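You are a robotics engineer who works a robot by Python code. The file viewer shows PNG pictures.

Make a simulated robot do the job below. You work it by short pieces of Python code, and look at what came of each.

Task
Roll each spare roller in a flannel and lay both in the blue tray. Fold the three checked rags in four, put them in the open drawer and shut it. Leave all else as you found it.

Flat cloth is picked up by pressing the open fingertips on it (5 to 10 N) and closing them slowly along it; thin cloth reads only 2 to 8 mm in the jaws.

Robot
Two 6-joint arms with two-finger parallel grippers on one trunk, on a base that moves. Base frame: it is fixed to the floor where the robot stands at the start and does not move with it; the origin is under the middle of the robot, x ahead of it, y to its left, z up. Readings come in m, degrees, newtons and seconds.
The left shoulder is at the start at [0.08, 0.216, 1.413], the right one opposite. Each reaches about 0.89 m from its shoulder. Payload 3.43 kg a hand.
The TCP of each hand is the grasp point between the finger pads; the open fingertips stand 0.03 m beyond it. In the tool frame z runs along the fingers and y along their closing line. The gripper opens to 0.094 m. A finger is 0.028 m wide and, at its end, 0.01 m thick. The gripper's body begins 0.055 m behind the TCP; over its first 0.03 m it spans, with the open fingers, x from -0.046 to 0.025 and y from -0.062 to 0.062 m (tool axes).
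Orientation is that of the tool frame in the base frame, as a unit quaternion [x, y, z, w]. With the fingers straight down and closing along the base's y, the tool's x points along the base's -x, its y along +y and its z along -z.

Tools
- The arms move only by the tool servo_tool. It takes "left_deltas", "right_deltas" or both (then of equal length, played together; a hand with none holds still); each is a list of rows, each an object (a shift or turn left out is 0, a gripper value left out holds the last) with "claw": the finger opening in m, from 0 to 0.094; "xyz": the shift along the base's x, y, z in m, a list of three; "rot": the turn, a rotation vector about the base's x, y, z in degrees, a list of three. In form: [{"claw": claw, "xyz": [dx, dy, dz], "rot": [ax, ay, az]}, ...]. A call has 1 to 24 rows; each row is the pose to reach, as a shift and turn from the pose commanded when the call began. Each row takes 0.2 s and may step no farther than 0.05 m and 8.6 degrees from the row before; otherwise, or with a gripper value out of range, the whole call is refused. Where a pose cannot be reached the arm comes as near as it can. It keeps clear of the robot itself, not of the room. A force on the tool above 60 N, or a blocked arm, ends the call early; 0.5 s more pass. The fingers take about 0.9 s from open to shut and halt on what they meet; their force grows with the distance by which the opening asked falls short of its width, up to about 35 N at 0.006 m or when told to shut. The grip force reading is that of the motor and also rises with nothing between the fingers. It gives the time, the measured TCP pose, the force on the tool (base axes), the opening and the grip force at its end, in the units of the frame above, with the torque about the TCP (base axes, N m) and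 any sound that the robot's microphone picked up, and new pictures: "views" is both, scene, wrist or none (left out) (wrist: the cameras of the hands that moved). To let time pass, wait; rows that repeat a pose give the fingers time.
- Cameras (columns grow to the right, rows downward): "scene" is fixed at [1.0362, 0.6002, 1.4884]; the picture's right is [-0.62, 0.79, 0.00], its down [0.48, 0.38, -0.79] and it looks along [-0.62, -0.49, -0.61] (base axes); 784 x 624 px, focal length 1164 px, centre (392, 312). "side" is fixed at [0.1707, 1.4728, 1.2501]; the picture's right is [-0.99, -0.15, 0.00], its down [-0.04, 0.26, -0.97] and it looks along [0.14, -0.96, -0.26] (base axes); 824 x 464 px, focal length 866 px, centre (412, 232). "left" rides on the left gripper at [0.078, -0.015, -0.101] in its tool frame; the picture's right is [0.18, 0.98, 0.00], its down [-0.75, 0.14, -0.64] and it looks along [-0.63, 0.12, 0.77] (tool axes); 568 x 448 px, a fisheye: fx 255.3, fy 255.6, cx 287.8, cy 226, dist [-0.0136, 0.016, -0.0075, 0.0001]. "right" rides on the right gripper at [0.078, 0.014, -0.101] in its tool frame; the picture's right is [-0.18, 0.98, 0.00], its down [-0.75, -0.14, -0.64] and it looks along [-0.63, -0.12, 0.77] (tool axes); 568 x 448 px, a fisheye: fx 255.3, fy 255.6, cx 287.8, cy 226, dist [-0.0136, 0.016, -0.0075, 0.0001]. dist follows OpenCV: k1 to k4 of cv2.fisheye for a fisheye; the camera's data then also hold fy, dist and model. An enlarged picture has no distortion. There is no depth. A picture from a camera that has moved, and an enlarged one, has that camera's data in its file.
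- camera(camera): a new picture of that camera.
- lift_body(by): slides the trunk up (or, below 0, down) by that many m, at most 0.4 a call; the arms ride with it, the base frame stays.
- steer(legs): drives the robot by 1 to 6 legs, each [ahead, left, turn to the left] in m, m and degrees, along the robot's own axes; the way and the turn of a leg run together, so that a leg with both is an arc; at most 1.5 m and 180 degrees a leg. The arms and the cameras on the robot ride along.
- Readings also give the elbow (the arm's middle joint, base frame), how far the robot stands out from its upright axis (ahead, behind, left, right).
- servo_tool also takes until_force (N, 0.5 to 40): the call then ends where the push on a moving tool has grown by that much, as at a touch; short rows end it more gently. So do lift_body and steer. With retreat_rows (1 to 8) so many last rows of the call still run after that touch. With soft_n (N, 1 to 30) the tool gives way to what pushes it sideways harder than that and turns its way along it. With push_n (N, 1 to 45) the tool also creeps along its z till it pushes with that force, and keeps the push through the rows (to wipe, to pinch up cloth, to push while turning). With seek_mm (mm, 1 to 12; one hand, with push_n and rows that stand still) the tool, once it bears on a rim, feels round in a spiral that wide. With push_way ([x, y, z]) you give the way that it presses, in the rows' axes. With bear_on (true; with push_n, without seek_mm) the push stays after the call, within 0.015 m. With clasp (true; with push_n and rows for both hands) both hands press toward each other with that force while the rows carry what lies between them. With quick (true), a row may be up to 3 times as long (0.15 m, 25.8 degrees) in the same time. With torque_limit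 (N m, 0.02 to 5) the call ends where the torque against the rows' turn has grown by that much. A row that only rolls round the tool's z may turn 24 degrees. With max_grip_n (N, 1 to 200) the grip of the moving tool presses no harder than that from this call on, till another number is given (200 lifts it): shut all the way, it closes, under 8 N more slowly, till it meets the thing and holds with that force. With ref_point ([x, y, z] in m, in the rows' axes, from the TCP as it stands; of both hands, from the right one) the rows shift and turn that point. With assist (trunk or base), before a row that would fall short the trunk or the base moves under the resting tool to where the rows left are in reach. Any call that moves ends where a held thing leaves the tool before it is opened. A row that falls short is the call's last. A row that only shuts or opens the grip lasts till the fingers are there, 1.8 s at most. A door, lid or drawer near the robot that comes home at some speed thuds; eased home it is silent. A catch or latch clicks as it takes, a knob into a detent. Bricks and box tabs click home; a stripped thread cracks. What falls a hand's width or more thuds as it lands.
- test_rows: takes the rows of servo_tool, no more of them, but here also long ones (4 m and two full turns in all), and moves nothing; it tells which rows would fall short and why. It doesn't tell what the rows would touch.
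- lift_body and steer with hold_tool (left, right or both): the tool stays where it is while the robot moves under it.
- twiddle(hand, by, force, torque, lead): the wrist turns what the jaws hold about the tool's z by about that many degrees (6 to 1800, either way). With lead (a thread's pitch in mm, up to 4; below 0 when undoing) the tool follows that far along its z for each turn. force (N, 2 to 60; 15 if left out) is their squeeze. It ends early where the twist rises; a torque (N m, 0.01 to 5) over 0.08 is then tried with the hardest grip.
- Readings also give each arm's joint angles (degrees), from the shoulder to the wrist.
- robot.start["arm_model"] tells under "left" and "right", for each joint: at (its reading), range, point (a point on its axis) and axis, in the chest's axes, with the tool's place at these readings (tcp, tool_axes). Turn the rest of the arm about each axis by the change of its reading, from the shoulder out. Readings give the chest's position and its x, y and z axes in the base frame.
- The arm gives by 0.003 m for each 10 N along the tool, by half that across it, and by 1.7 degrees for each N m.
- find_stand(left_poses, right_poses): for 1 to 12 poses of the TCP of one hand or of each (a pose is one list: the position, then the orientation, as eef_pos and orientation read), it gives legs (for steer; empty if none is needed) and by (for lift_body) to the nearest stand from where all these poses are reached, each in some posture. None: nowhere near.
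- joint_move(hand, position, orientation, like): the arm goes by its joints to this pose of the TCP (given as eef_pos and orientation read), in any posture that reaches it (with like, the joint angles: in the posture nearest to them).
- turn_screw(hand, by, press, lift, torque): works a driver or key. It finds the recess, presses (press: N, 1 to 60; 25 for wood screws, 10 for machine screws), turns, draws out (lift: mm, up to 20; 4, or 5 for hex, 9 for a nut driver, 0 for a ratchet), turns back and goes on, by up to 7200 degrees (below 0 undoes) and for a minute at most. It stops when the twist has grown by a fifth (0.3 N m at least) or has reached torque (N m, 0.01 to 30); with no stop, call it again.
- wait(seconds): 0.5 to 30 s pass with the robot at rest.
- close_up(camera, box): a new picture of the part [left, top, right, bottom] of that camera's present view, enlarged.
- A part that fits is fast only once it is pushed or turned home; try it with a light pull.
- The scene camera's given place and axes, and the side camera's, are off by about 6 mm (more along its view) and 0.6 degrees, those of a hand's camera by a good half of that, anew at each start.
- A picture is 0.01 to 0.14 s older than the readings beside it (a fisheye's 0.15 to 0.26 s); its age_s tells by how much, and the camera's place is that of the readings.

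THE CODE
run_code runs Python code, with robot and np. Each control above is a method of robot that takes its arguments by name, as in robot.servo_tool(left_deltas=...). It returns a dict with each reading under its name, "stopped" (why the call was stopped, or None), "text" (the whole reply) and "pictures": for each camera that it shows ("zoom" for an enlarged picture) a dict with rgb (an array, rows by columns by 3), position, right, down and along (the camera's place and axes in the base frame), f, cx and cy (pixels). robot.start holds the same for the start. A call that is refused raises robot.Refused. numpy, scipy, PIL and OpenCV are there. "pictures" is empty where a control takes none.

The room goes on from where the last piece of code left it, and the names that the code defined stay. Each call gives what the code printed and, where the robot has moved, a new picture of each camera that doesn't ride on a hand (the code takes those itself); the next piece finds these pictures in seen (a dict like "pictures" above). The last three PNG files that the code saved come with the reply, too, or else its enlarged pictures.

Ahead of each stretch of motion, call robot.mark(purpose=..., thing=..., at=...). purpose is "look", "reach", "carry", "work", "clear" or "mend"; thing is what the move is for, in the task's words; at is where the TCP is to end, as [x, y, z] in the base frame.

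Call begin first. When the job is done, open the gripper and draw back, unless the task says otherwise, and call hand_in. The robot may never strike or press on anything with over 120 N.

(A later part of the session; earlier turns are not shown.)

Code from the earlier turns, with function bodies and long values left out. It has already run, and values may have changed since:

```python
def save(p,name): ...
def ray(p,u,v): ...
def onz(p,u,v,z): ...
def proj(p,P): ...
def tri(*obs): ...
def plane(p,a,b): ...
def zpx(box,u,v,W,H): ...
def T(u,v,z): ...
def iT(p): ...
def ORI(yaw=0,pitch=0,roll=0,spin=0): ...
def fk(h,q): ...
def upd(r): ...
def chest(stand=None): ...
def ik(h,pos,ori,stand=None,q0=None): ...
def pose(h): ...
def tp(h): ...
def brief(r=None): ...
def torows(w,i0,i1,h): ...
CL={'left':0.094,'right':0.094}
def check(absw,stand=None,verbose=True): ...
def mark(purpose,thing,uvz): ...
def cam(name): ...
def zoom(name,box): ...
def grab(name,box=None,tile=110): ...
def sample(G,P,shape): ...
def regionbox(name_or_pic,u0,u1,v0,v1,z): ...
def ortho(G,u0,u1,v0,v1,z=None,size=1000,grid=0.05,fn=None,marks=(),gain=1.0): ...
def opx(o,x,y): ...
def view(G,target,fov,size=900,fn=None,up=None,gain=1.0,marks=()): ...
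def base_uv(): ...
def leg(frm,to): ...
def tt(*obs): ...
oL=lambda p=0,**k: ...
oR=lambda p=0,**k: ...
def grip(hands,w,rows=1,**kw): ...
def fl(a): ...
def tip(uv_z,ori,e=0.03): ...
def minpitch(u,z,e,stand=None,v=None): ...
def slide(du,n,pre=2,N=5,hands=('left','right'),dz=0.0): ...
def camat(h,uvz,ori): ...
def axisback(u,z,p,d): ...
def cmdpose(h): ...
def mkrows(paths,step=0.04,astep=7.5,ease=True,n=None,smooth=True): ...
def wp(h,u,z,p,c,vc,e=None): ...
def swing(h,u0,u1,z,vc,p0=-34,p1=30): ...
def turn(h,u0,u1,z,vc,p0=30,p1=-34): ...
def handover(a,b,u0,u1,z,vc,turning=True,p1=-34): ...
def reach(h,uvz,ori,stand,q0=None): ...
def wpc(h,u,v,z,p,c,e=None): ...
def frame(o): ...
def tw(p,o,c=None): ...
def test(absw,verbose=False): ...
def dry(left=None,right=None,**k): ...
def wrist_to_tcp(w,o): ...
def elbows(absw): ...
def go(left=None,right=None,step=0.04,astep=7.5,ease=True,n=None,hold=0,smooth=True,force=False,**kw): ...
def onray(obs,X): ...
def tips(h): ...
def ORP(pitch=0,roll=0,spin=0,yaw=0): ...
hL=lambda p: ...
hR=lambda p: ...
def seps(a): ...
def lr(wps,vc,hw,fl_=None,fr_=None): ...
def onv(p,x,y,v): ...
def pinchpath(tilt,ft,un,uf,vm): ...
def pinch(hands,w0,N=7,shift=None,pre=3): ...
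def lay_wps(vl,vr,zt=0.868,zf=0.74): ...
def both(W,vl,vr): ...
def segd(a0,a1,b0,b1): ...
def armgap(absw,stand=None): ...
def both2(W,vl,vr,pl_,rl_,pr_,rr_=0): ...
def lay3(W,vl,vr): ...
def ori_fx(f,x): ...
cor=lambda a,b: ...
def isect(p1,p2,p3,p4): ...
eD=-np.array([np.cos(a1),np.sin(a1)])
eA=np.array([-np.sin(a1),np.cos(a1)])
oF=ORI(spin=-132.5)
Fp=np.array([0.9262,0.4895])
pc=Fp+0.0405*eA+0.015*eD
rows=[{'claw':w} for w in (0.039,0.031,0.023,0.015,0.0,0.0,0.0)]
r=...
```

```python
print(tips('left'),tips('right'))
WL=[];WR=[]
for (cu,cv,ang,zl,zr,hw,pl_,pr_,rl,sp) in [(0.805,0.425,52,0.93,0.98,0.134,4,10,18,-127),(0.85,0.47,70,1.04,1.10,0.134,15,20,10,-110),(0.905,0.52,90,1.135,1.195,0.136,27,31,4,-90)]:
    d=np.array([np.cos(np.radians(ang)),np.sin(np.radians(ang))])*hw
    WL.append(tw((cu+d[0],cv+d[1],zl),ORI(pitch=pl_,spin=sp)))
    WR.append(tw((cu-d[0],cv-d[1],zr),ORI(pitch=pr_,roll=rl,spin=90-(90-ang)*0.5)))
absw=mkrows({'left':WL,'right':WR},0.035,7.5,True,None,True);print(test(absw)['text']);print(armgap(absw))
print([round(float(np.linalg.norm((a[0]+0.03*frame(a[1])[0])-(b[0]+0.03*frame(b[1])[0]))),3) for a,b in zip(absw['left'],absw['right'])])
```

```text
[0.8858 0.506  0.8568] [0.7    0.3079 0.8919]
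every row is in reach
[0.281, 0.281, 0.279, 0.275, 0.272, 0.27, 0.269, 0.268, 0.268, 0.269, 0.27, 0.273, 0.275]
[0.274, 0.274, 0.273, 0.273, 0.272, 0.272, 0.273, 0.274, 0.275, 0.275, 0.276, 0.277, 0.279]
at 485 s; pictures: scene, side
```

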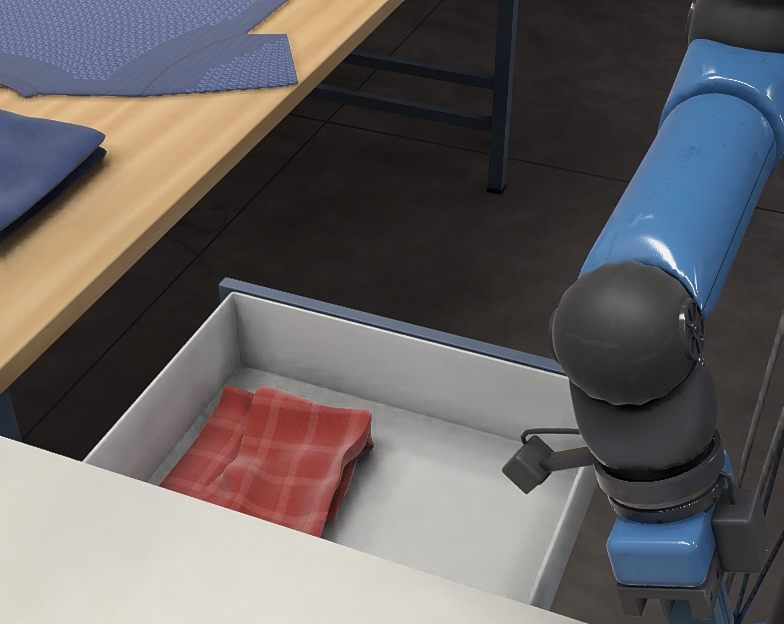

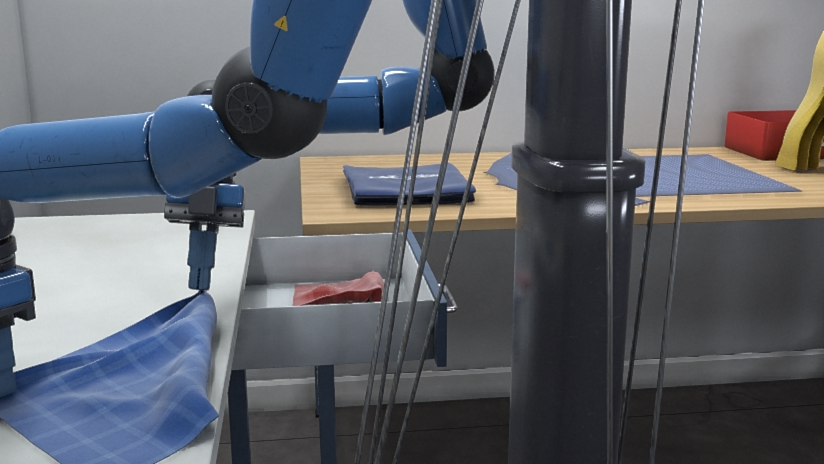

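```python
mark('carry','blue checked rag',(0.89,0.52,1.19))
r=go(left=WL,right=WR,step=0.035)
brief(r)
c=view('side',(0.85,0.5,1.02),28,size=900,fn='c.png',gain=1.2)
b=view('right',(0.9,0.52,0.98),90,size=900,fn='b.png',gain=1.2)
a=view('left',(0.9,0.52,0.98),90,size=900,fn='a.png',gain=1.2)
```

```text
left uvz [0.8917 0.656  1.1621] z [ 0.45  0.   -0.89] y [ 0.89 -0.    0.45] open 0.0029 grip 6.2 F [-1.  -0.4 -1.3] q [-1.7, 8.0, 0.0, 127.2, -0.9, -108.4, -89.1]
right uvz [0.8903 0.3828 1.2202] z [ 0.51  0.06 -0.86] y [-0.86  0.04 -0.51] open 0.0017 grip 35.4 F [ 0.5  0.7 -1.7] q [-22.9, 15.7, 0.0, 128.4, -8.9, -113.9, -71.5]
chest [0.3835 0.4475 1.4999] head 16.7 t 487.6
  > left joints allow a turn about the tool's z of: [80.0, -260.0]
  > right joints allow a turn about the tool's z of: [240.0, -100.0]
at 491 s; pictures: scene, side, c.png, b.png, a.png
```

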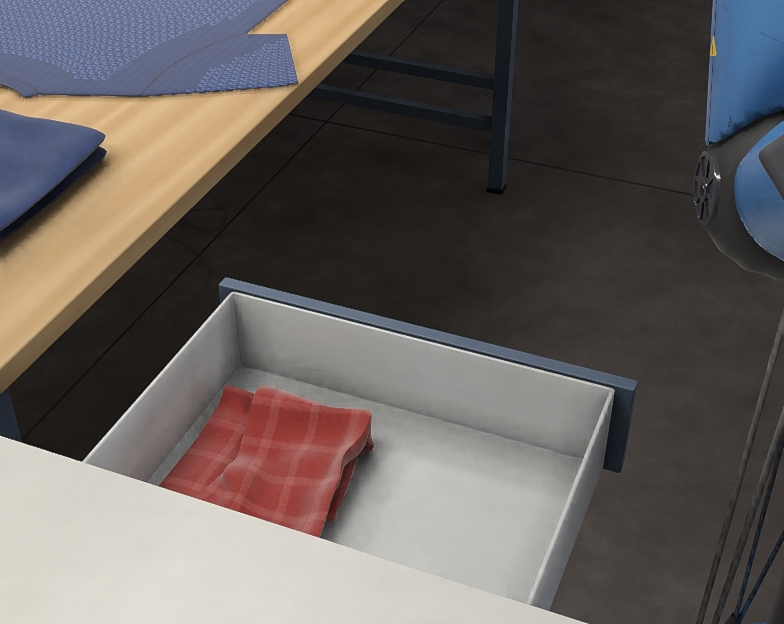

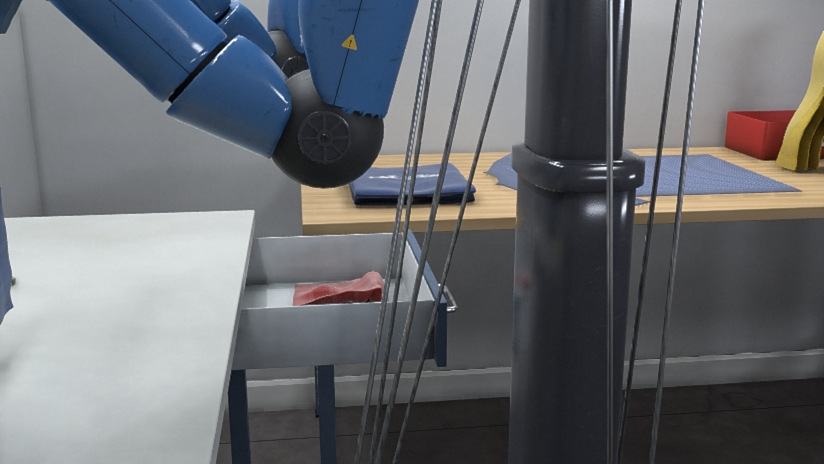

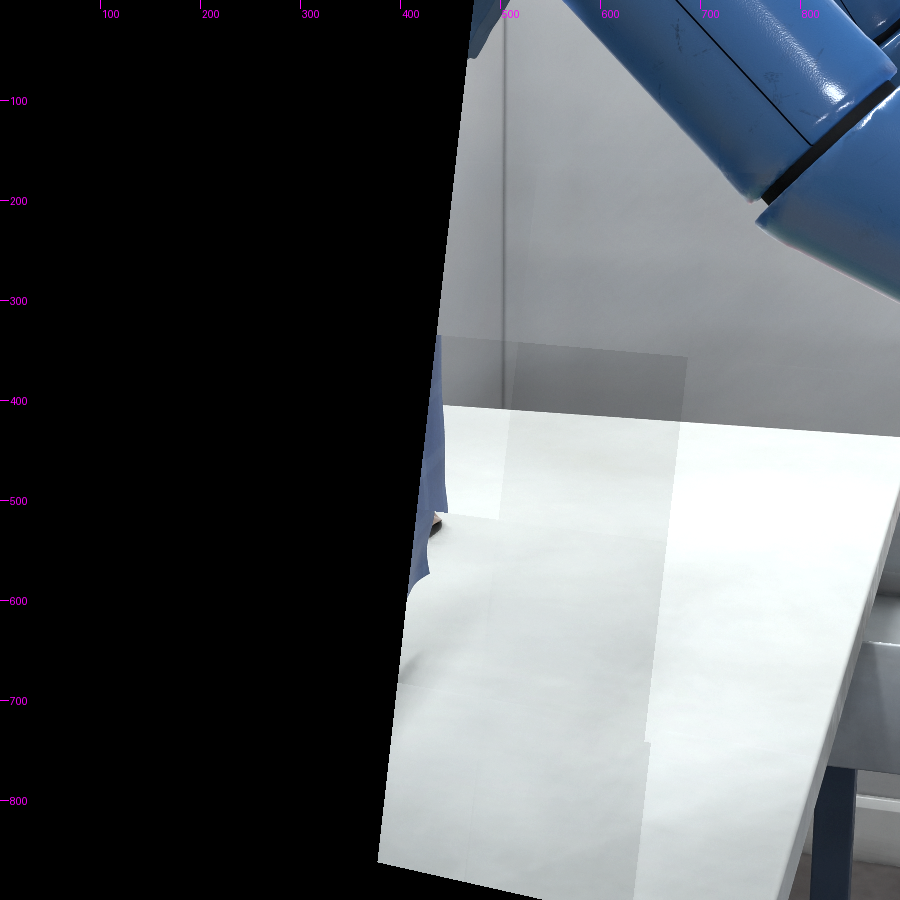

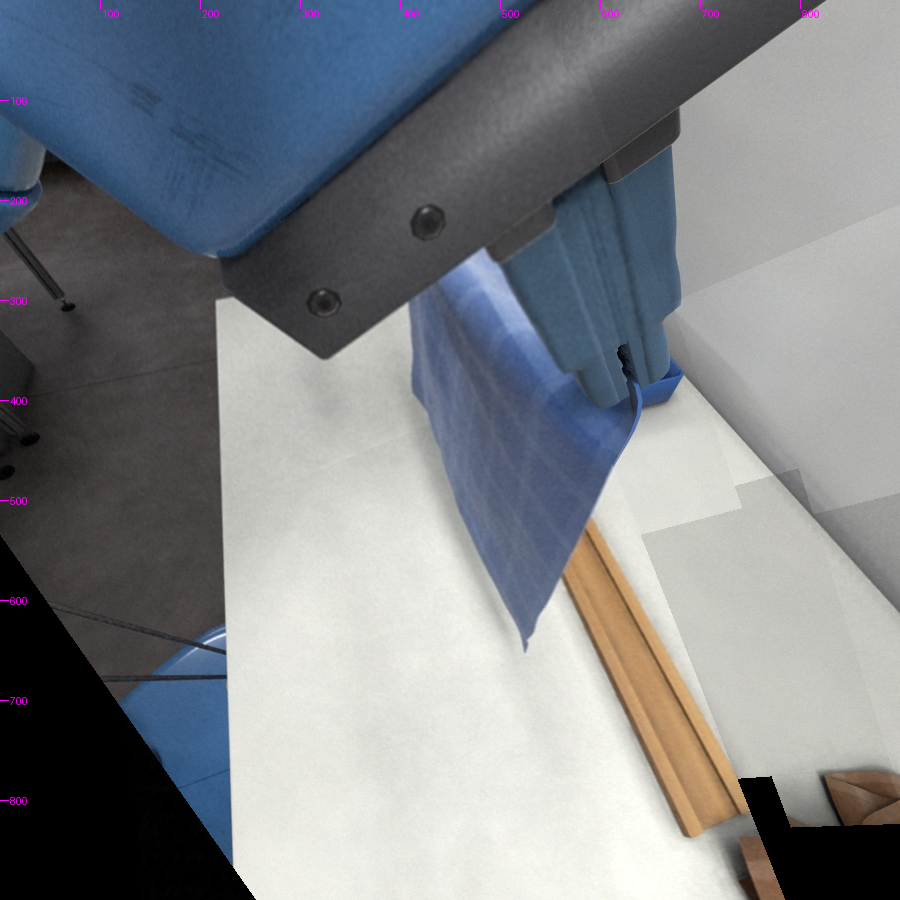

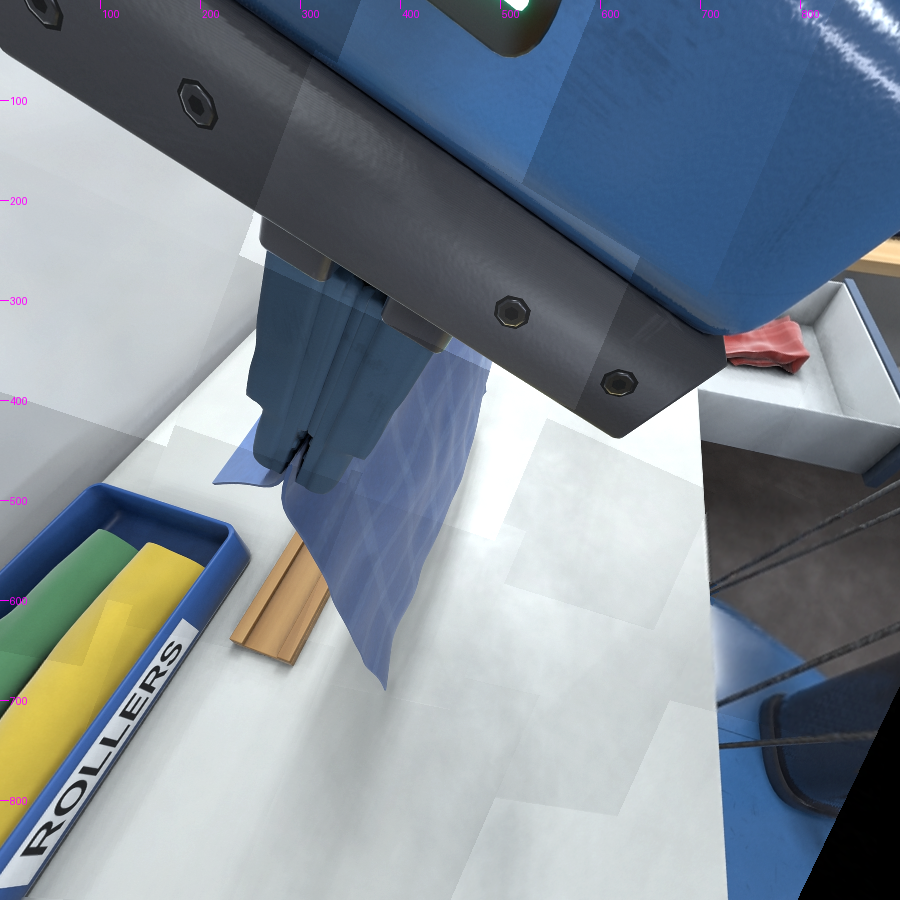

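```python
print('B',tt((b,525,651),(c,447,512)), tt((b,525,651),(a,486,392)))
print('A',tt((a,385,688),(b,412,392)))
b2=view('right',(0.88,0.66,0.89),22,size=800,fn='b.png',gain=1.2)
a2=view('left',(0.88,0.38,0.89),30,size=800,fn='a.png',gain=1.2)
```

```text
B (array([0.9009, 0.3543, 0.9424]), array([0.0027, 0.0027])) (array([0.9098, 0.3618, 0.9004]), array([0.0029, 0.0029]))
A (array([0.9008, 0.6754, 0.8984]), array([0.0018, 0.0018]))
at 491 s; pictures: b.png, a.png
```

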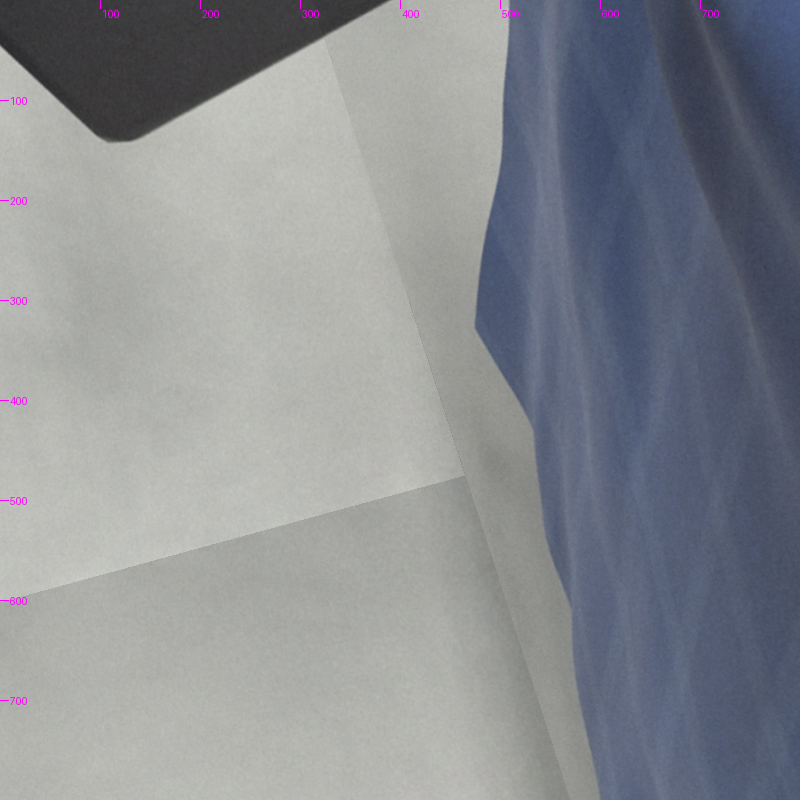

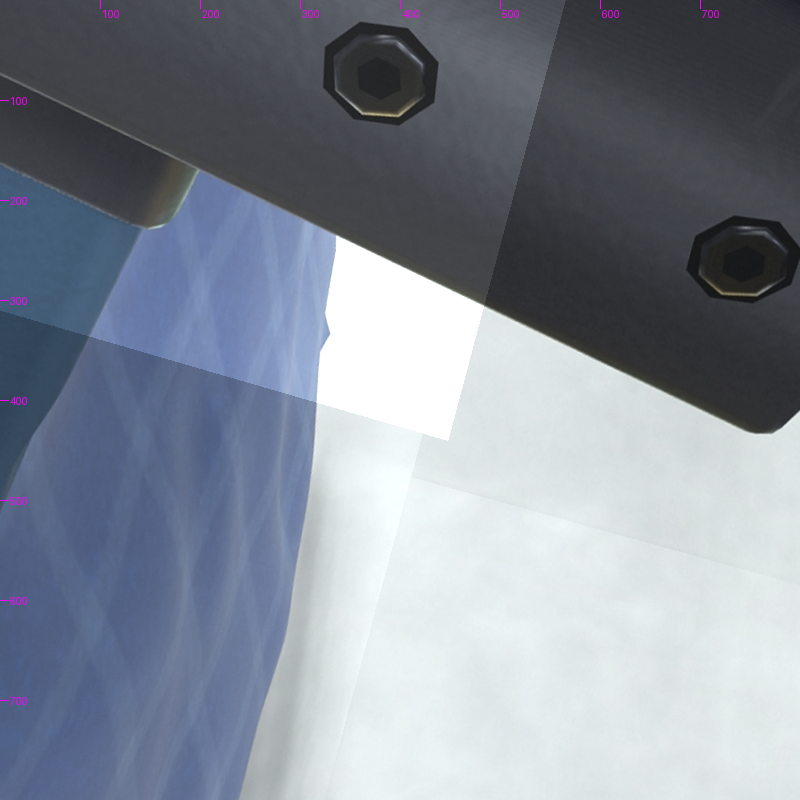

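```python
def layB(W,vc=0.52,hw=0.137):
    return dict(left=[tw((ul,vc+hw,zl),ORI(pitch=pl_,spin=-90)) for ul,zl,pl_,ur,zr,pr_ in W],right=[tw((ur,vc-hw,zr),ORI(pitch=pr_,roll=2,spin=90)) for ul,zl,pl_,ur,zr,pr_ in W])
W=[(0.955,1.108,27,0.955,1.166,30),(0.925,1.083,25,0.925,1.141,28),(0.865,1.058,22,0.865,1.116,26),(0.785,1.0,17,0.785,1.058,22),(0.688,0.918,10,0.682,0.975,14)]
P=layB(W)
absw=mkrows(P,0.03,7.5,True,None,True);print(test(absw)['text'],len(absw['left']))
mark('work','blue checked rag',(0.68,0.52,0.98))
r=go(**P,step=0.03)
brief(r)
c=view('side',(0.78,0.52,0.9),20,size=1000,fn='c.png',gain=1.2)
b=view('right',(0.82,0.5,0.86),90,size=900,fn='b.png',gain=1.2)
a=view('left',(0.82,0.55,0.86),90,size=900,fn='a.png',gain=1.2)
```

```text
every row is in reach 15
left uvz [0.6823 0.6573 0.947 ] z [ 0.18 -0.   -0.98] y [0.98 0.01 0.18] open 0.0029 grip 7.1 F [-1.  -1.   0.3] q [-2.0, -27.7, 0.0, 122.0, -0.2, -83.8, -88.0]
right uvz [0.6735 0.3817 1.0042] z [ 0.25  0.03 -0.97] y [-0.97  0.01 -0.25] open 0.0017 grip 34.9 F [ 1.1  2.  -0.5] q [-41.7, -21.9, 0.0, 128.1, -8.0, -94.2, -49.4]
chest [0.3827 0.4469 1.5   ] head 16.7 t 494.0
  > left joints allow a turn about the tool's z of: [80.0, -260.0]
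  > right joints allow a turn about the tool's z of: [220.0, -120.0]
at 495 s; pictures: scene, side, c.png, b.png, a.png
```

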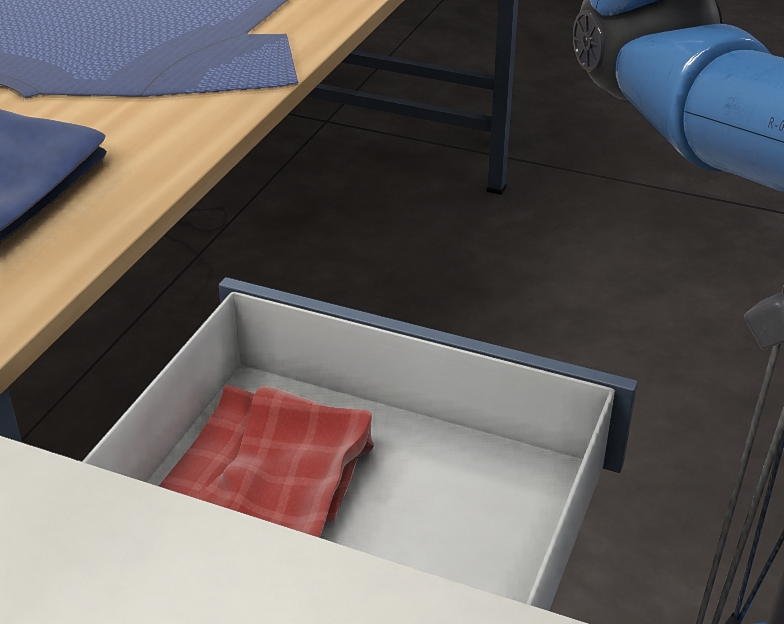

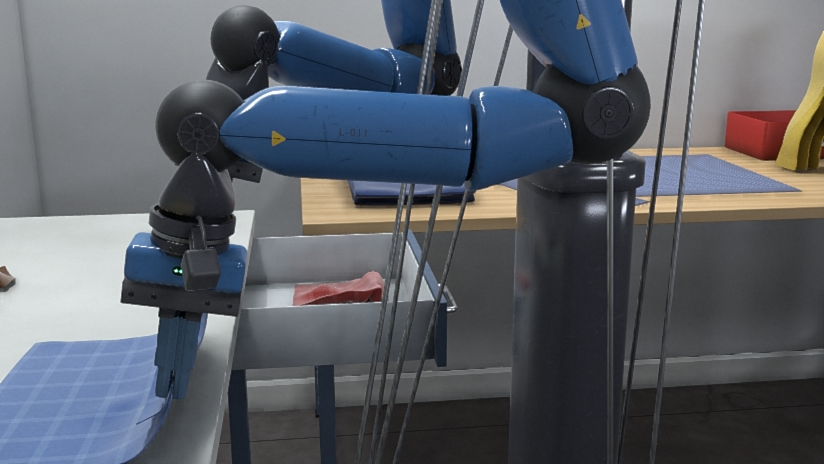

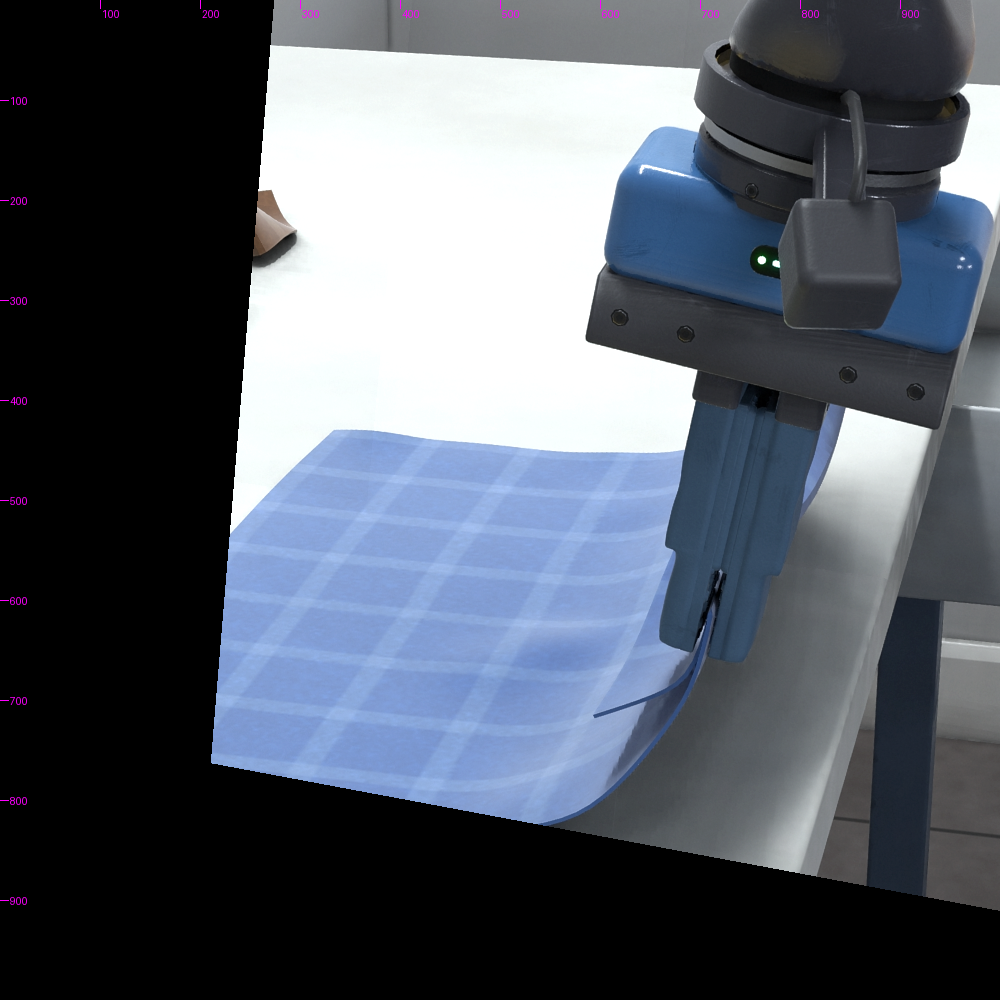

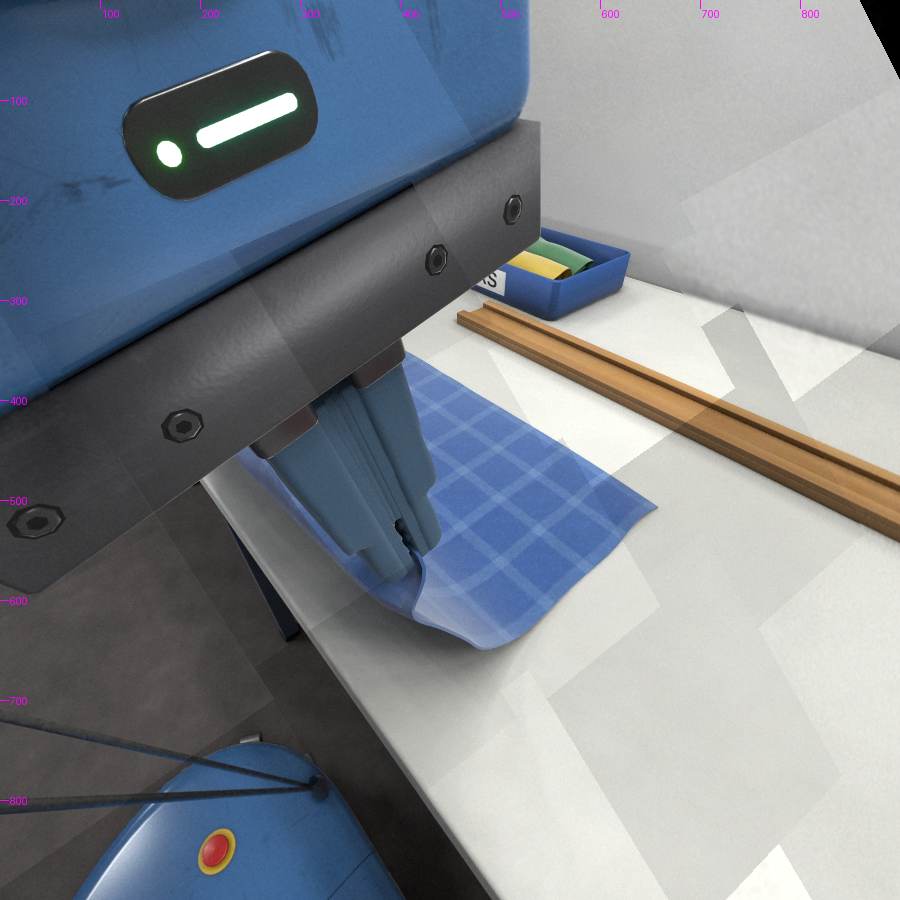

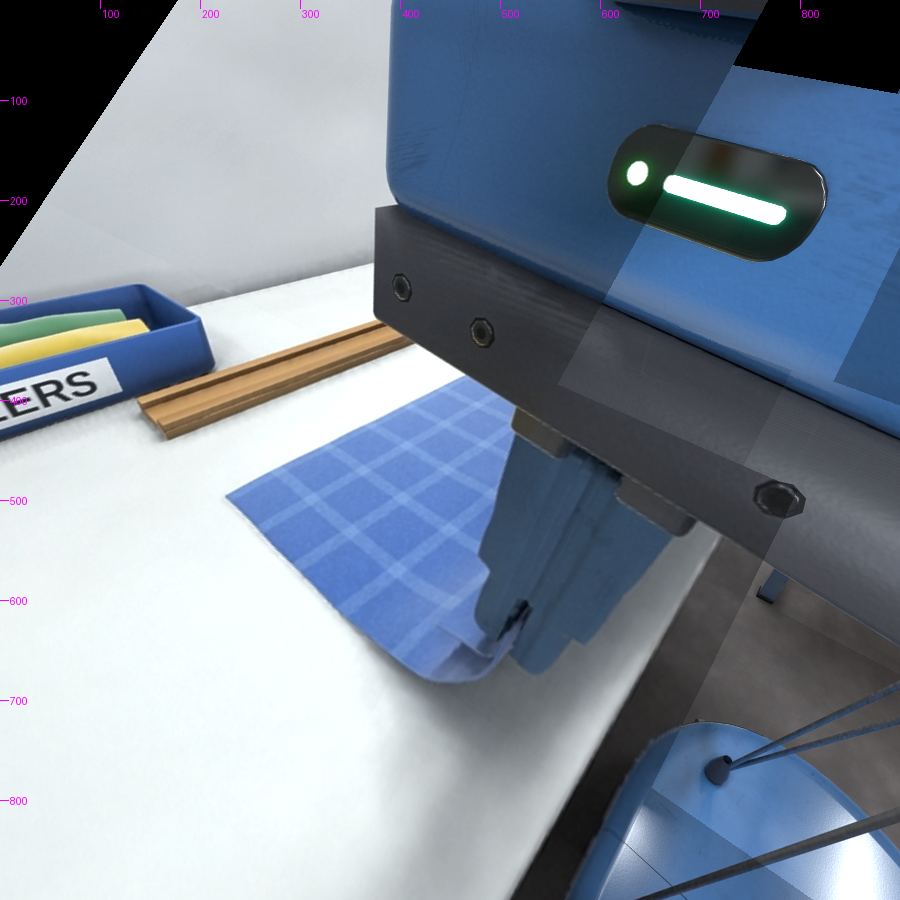

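```python
print('A',iT(onz(a,225,496,0.852)),'edge',iT(onz(a,465,379,0.852)),'side edge',iT(onz(a,360,630,0.852)))
print('B',iT(onz(b,658,507,0.852)),iT(onz(c,335,430,0.852)),'side edge',iT(onz(b,545,612,0.852)))
print('flap tip',tt((c,594,716),(a,440,630)))
b2=view('right',tuple(tips('right')),40,size=800,fn='b.png',gain=1.4)
o=ortho('left',0.68,0.94,0.5,0.74,z=0.852,fn='a.png',grid=0.02,size=800)
```

```text
A [0.899 0.675 0.852] edge [0.8926 0.4506 0.852 ] side edge [0.7617 0.6755 0.852 ]
B [0.8946 0.3586 0.852 ] [0.8902 0.3463 0.852 ] side edge [0.7693 0.3625 0.852 ]
flap tip (array([0.715 , 0.671 , 0.8995]), array([0.0017, 0.0017]))
at 495 s; pictures: b.png, a.png
```

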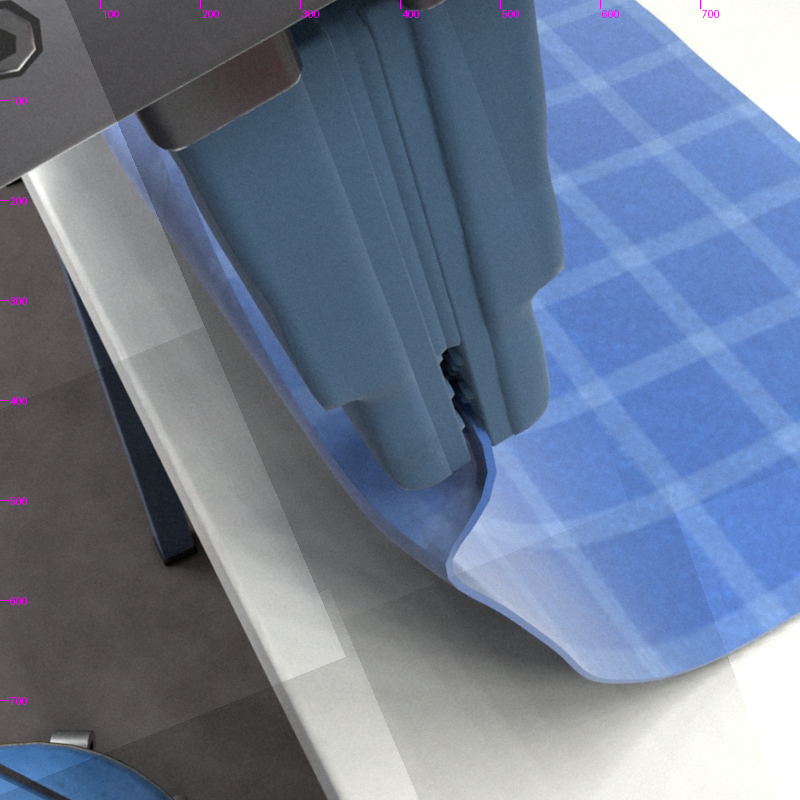

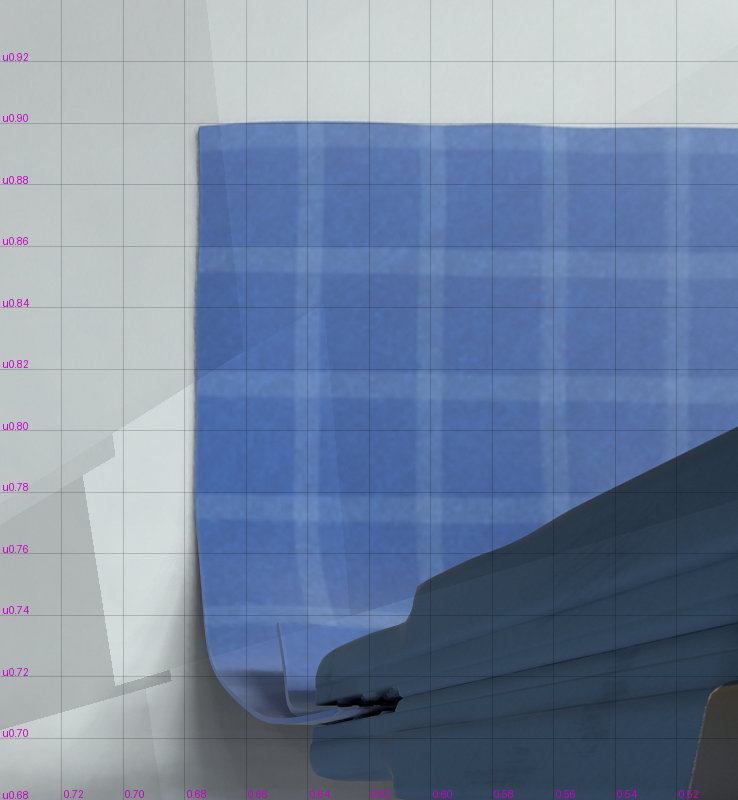

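```python
W=[(0.735,0.928,14,0.735,0.978,8),(0.775,0.912,18,0.797,0.955,-4),(0.803,0.885,18,0.842,0.905,-16),(0.808,0.866,12,0.853,0.872,-22)]
P=layB(W,vc=0.519,hw=0.138)
absw=mkrows(P,0.03,7.5,True,None,True);print(test(absw)['text'],len(absw['left']))
mark('work','blue checked rag',(0.83,0.52,0.895))
r=go(**P,step=0.028)
brief(r)
c=view('side',(0.80,0.52,0.87),15,size=1000,fn='c.png',gain=1.2)
o=ortho('left',0.70,0.94,0.5,0.74,z=0.856,fn='a.png',grid=0.02,size=800,gain=1.2)
o=ortho('right',0.70,0.94,0.30,0.54,z=0.856,fn='b.png',grid=0.02,size=800,gain=1.2)
```

```text
every row is in reach 10
left uvz [0.8027 0.6562 0.8959] z [ 0.21  0.   -0.98] y [ 0.98 -0.    0.21] open 0.0029 grip 6.7 F [ 0.  -0.2 -0.7] q [-1.6, -8.8, 0.0, 98.4, -0.3, -77.7, -88.9]
right uvz [0.8653 0.38   0.8997] z [-0.37  0.04 -0.93] y [-0.93 -0.01  0.37] open 0.0017 grip 35.1 F [ 0.   0.1 -1.1] q [-16.2, 26.4, 0.0, 51.7, 8.1, -98.5, -73.8]
chest [0.3837 0.4471 1.5   ] head 16.7 t 497.0
  > left joints allow a turn about the tool's z of: [80.0, -260.0]
  > right joints allow a turn about the tool's z of: [240.0, -90.0]
at 497 s; pictures: scene, side, c.png, a.png, b.png
```

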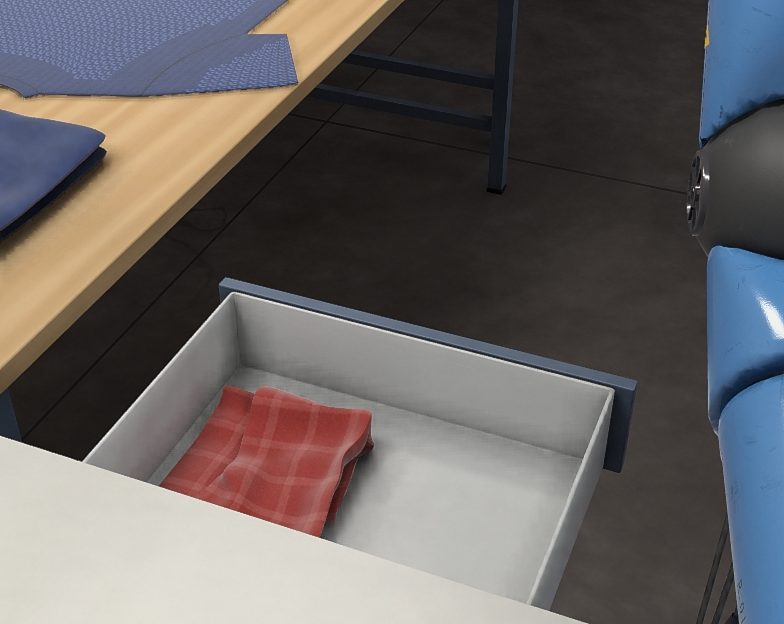

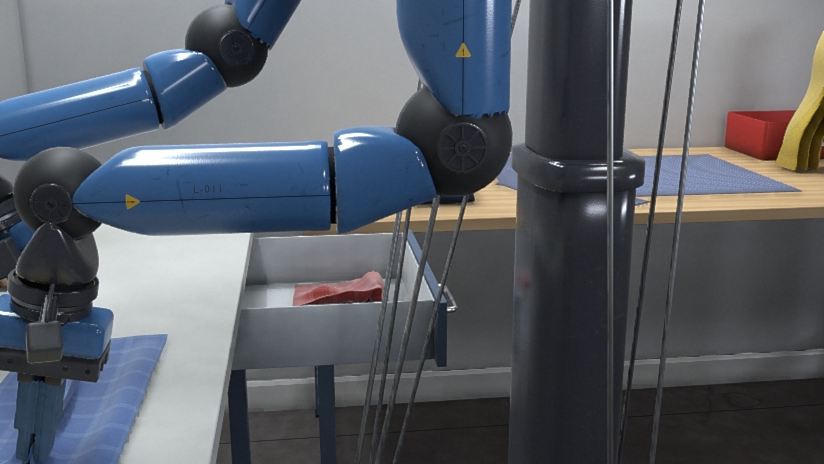

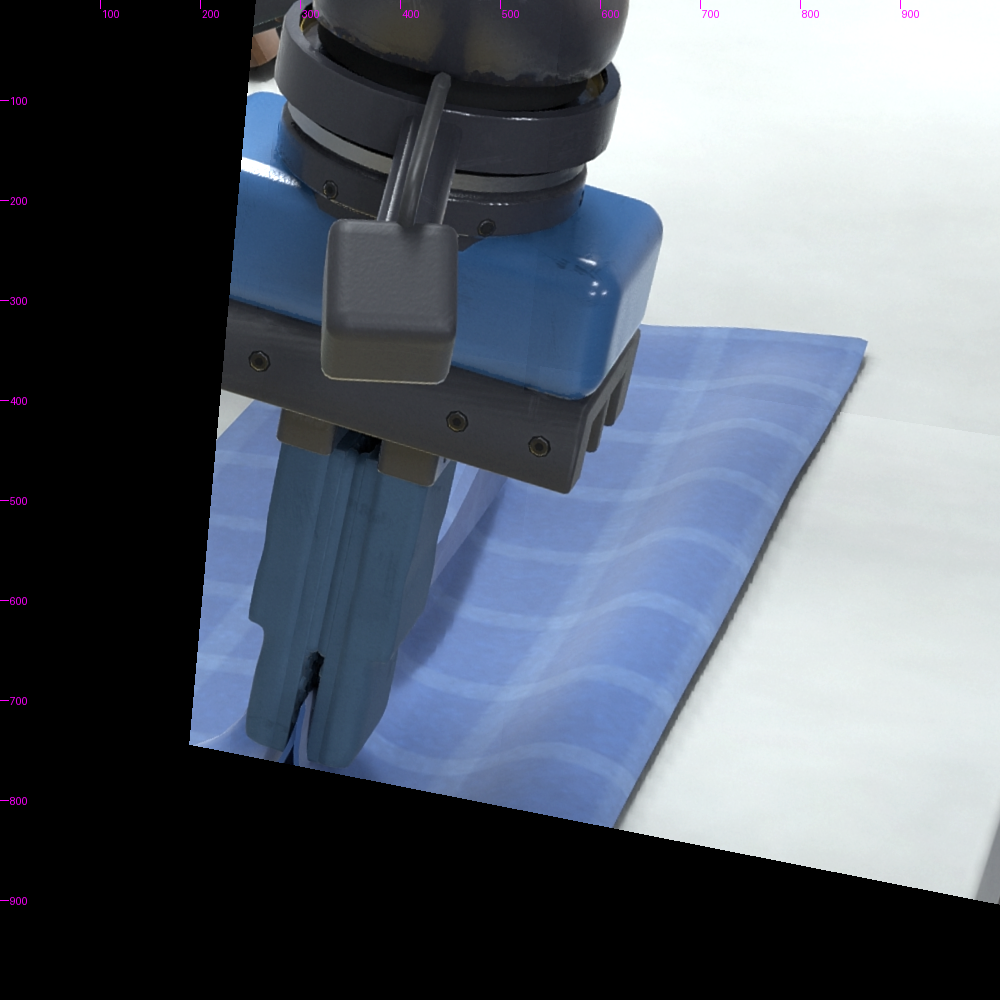

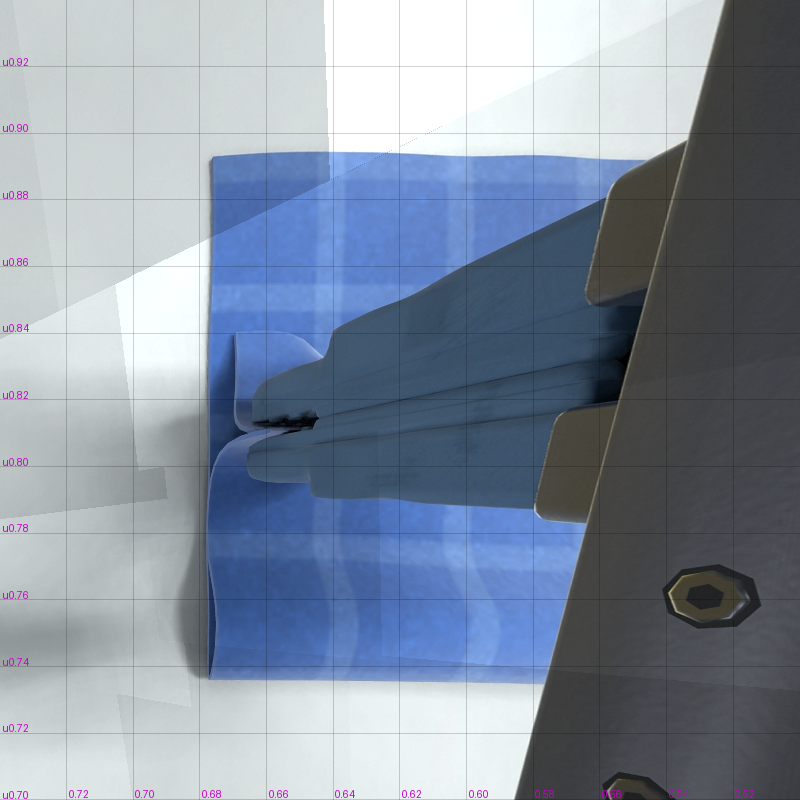

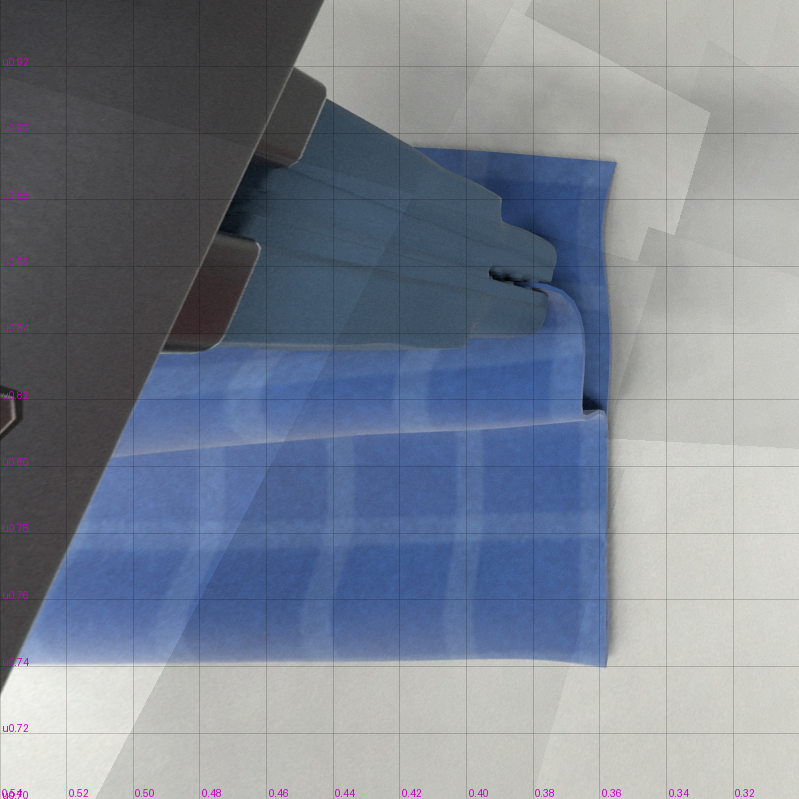

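```python
mark('work','blue checked rag',(0.835,0.656,0.883))
r=go(left=[tw((0.810,0.657,0.857),ORI(pitch=0,spin=-90))],right=[tw((0.862,0.381,0.864),ORI(pitch=-28,roll=2,spin=90))],n=3)
rows=[{'xyz':[0,0,-0.001]},{'xyz':[0,0,-0.002]}]+[{'claw':w,'xyz':fl(T(w/2,0,-0.002))} for w in (0.014,0.026,0.038,0.05,0.05)]
r=upd(robot.servo_tool(left_deltas=rows,push_n=4));CL['left']=0.05
brief(r)
o=ortho('left',0.70,0.94,0.5,0.74,z=0.856,fn='a.png',grid=0.02,size=800,gain=1.2)
o=ortho('right',0.70,0.94,0.30,0.54,z=0.856,fn='b.png',grid=0.02,size=800,gain=1.2)
```

```text
left uvz [0.8343 0.6576 0.8835] z [-0. -0. -1.] y [ 1.  0. -0.] open 0.0499 grip 0.0 F [-2.  -0.3  0.5] q [-1.1, 3.1, 0.0, 84.3, 0.1, -87.4, -89.1]
right uvz [0.8765 0.3805 0.8901] z [-0.47  0.02 -0.88] y [-0.88 -0.02  0.47] open 0.0017 grip 35.1 F [ 0.7  1.4 -0.2] q [-15.5, 39.9, 0.0, 23.6, 8.6, -90.4, -77.0]
chest [0.3834 0.4471 1.4999] head 16.7 t 500.5
  > left joints allow a turn about the tool's z of: [80.0, -260.0]
at 500 s; pictures: scene, side, a.png, b.png
```

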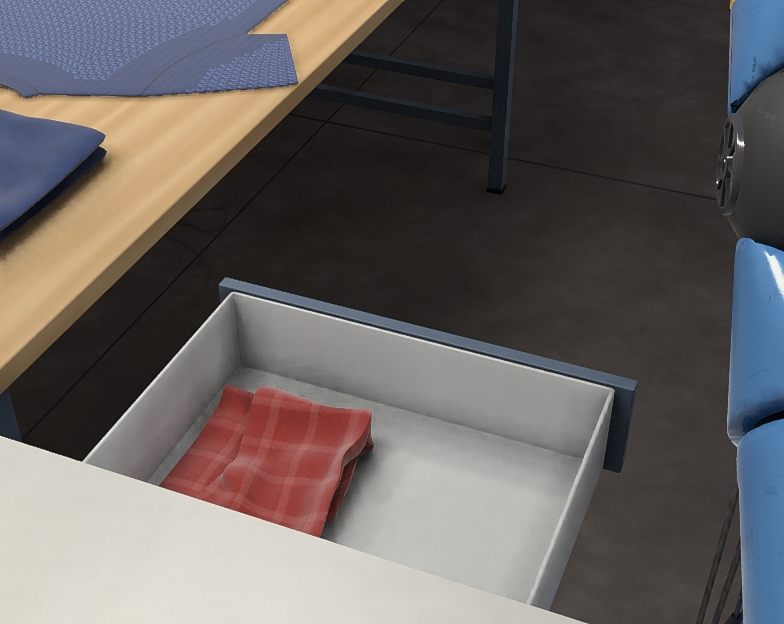

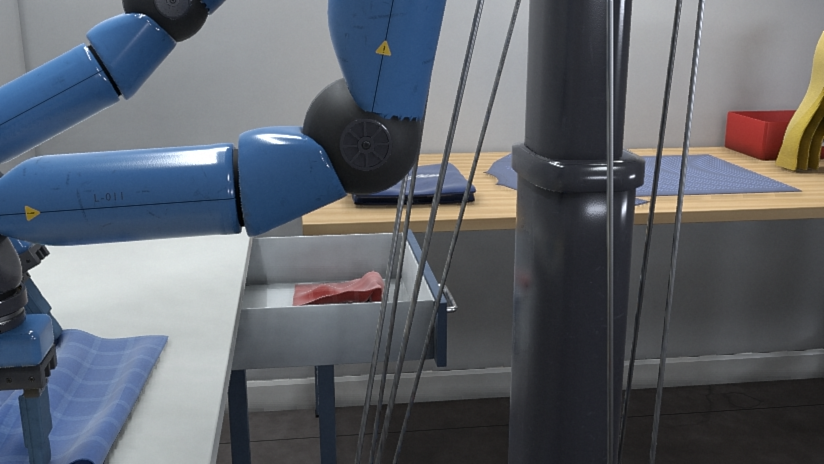

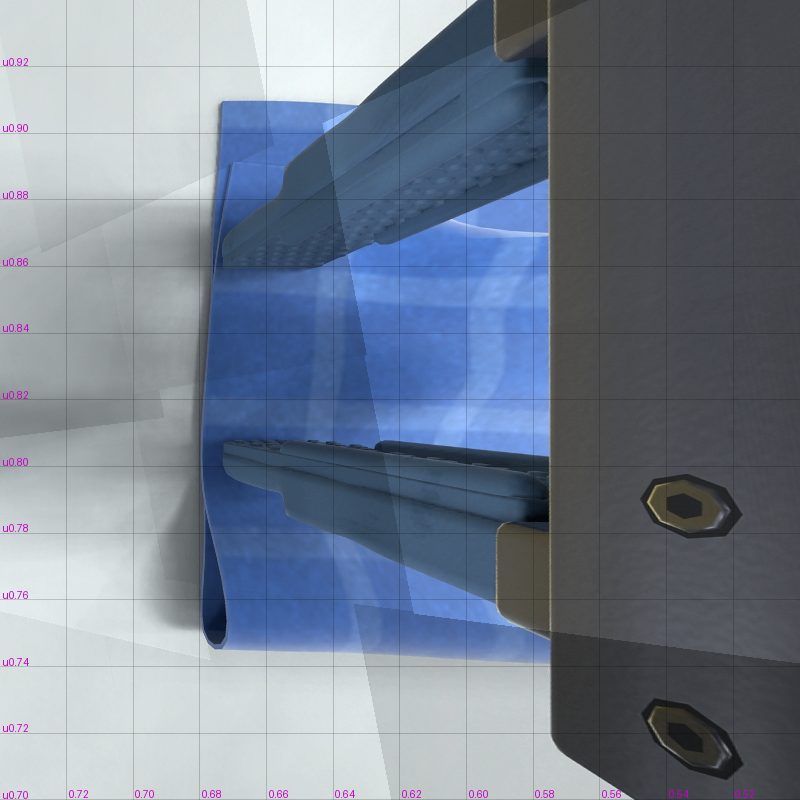

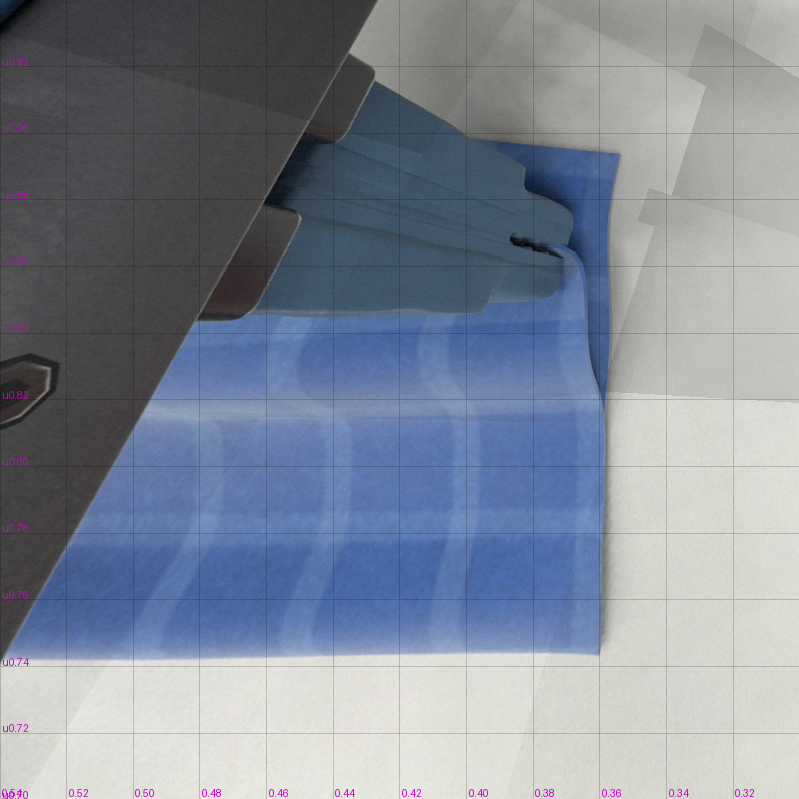

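```python
mark('work','blue checked rag',(0.888,0.381,0.888))
r=go(right=[tw((0.875,0.380,0.862),ORI(pitch=-26,roll=2,spin=90))],n=2)
mark('clear','blue checked rag',(0.88,0.38,0.95))
r=grip('right',0.022)
r=go(left=[tw((0.834,0.657,0.88),ORI(pitch=0,spin=-90),0.05),tw((0.82,0.67,0.925),ORI(pitch=0,spin=-85),0.05)],right=[tw((0.893,0.380,0.885),ORI(pitch=-15,roll=2,spin=90),0.022),tw((0.885,0.37,0.93),ORI(pitch=-3,spin=90),0.05)],n=4)
brief(r)
oa=ortho('left',0.70,0.94,0.44,0.74,z=0.854,fn='a.png',grid=0.02,size=900,gain=1.2)
ob=ortho('right',0.70,0.94,0.30,0.60,z=0.854,fn='b.png',grid=0.02,size=900,gain=1.2)
c=view('side',(0.80,0.52,0.87),15,size=900,fn='c.png',gain=1.2)
```

```text
left uvz [0.8196 0.67   0.9552] z [-0.01  0.   -1.  ] y [ 1.    0.09 -0.01] open 0.0499 grip 0.1 F [-1.5 -1.  -1.1] q [0.8, 0.6, 0.0, 100.1, 0.0, -101.0, -86.1]
right uvz [0.8861 0.3702 0.9613] z [-0.05  0.   -1.  ] y [-1.    0.01  0.05] open 0.0496 grip 0.0 F [ 2.4 -0.3 -1.7] q [-17.4, 15.8, 0.0, 81.7, 1.0, -100.1, -71.7]
chest [0.3823 0.4469 1.5   ] head 16.7 t 504.1
  > left joints allow a turn about the tool's z of: [80.0, -250.0]
  > right joints allow a turn about the tool's z of: [240.0, -100.0]
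at 504 s; pictures: scene, side, a.png, b.png, c.png
```

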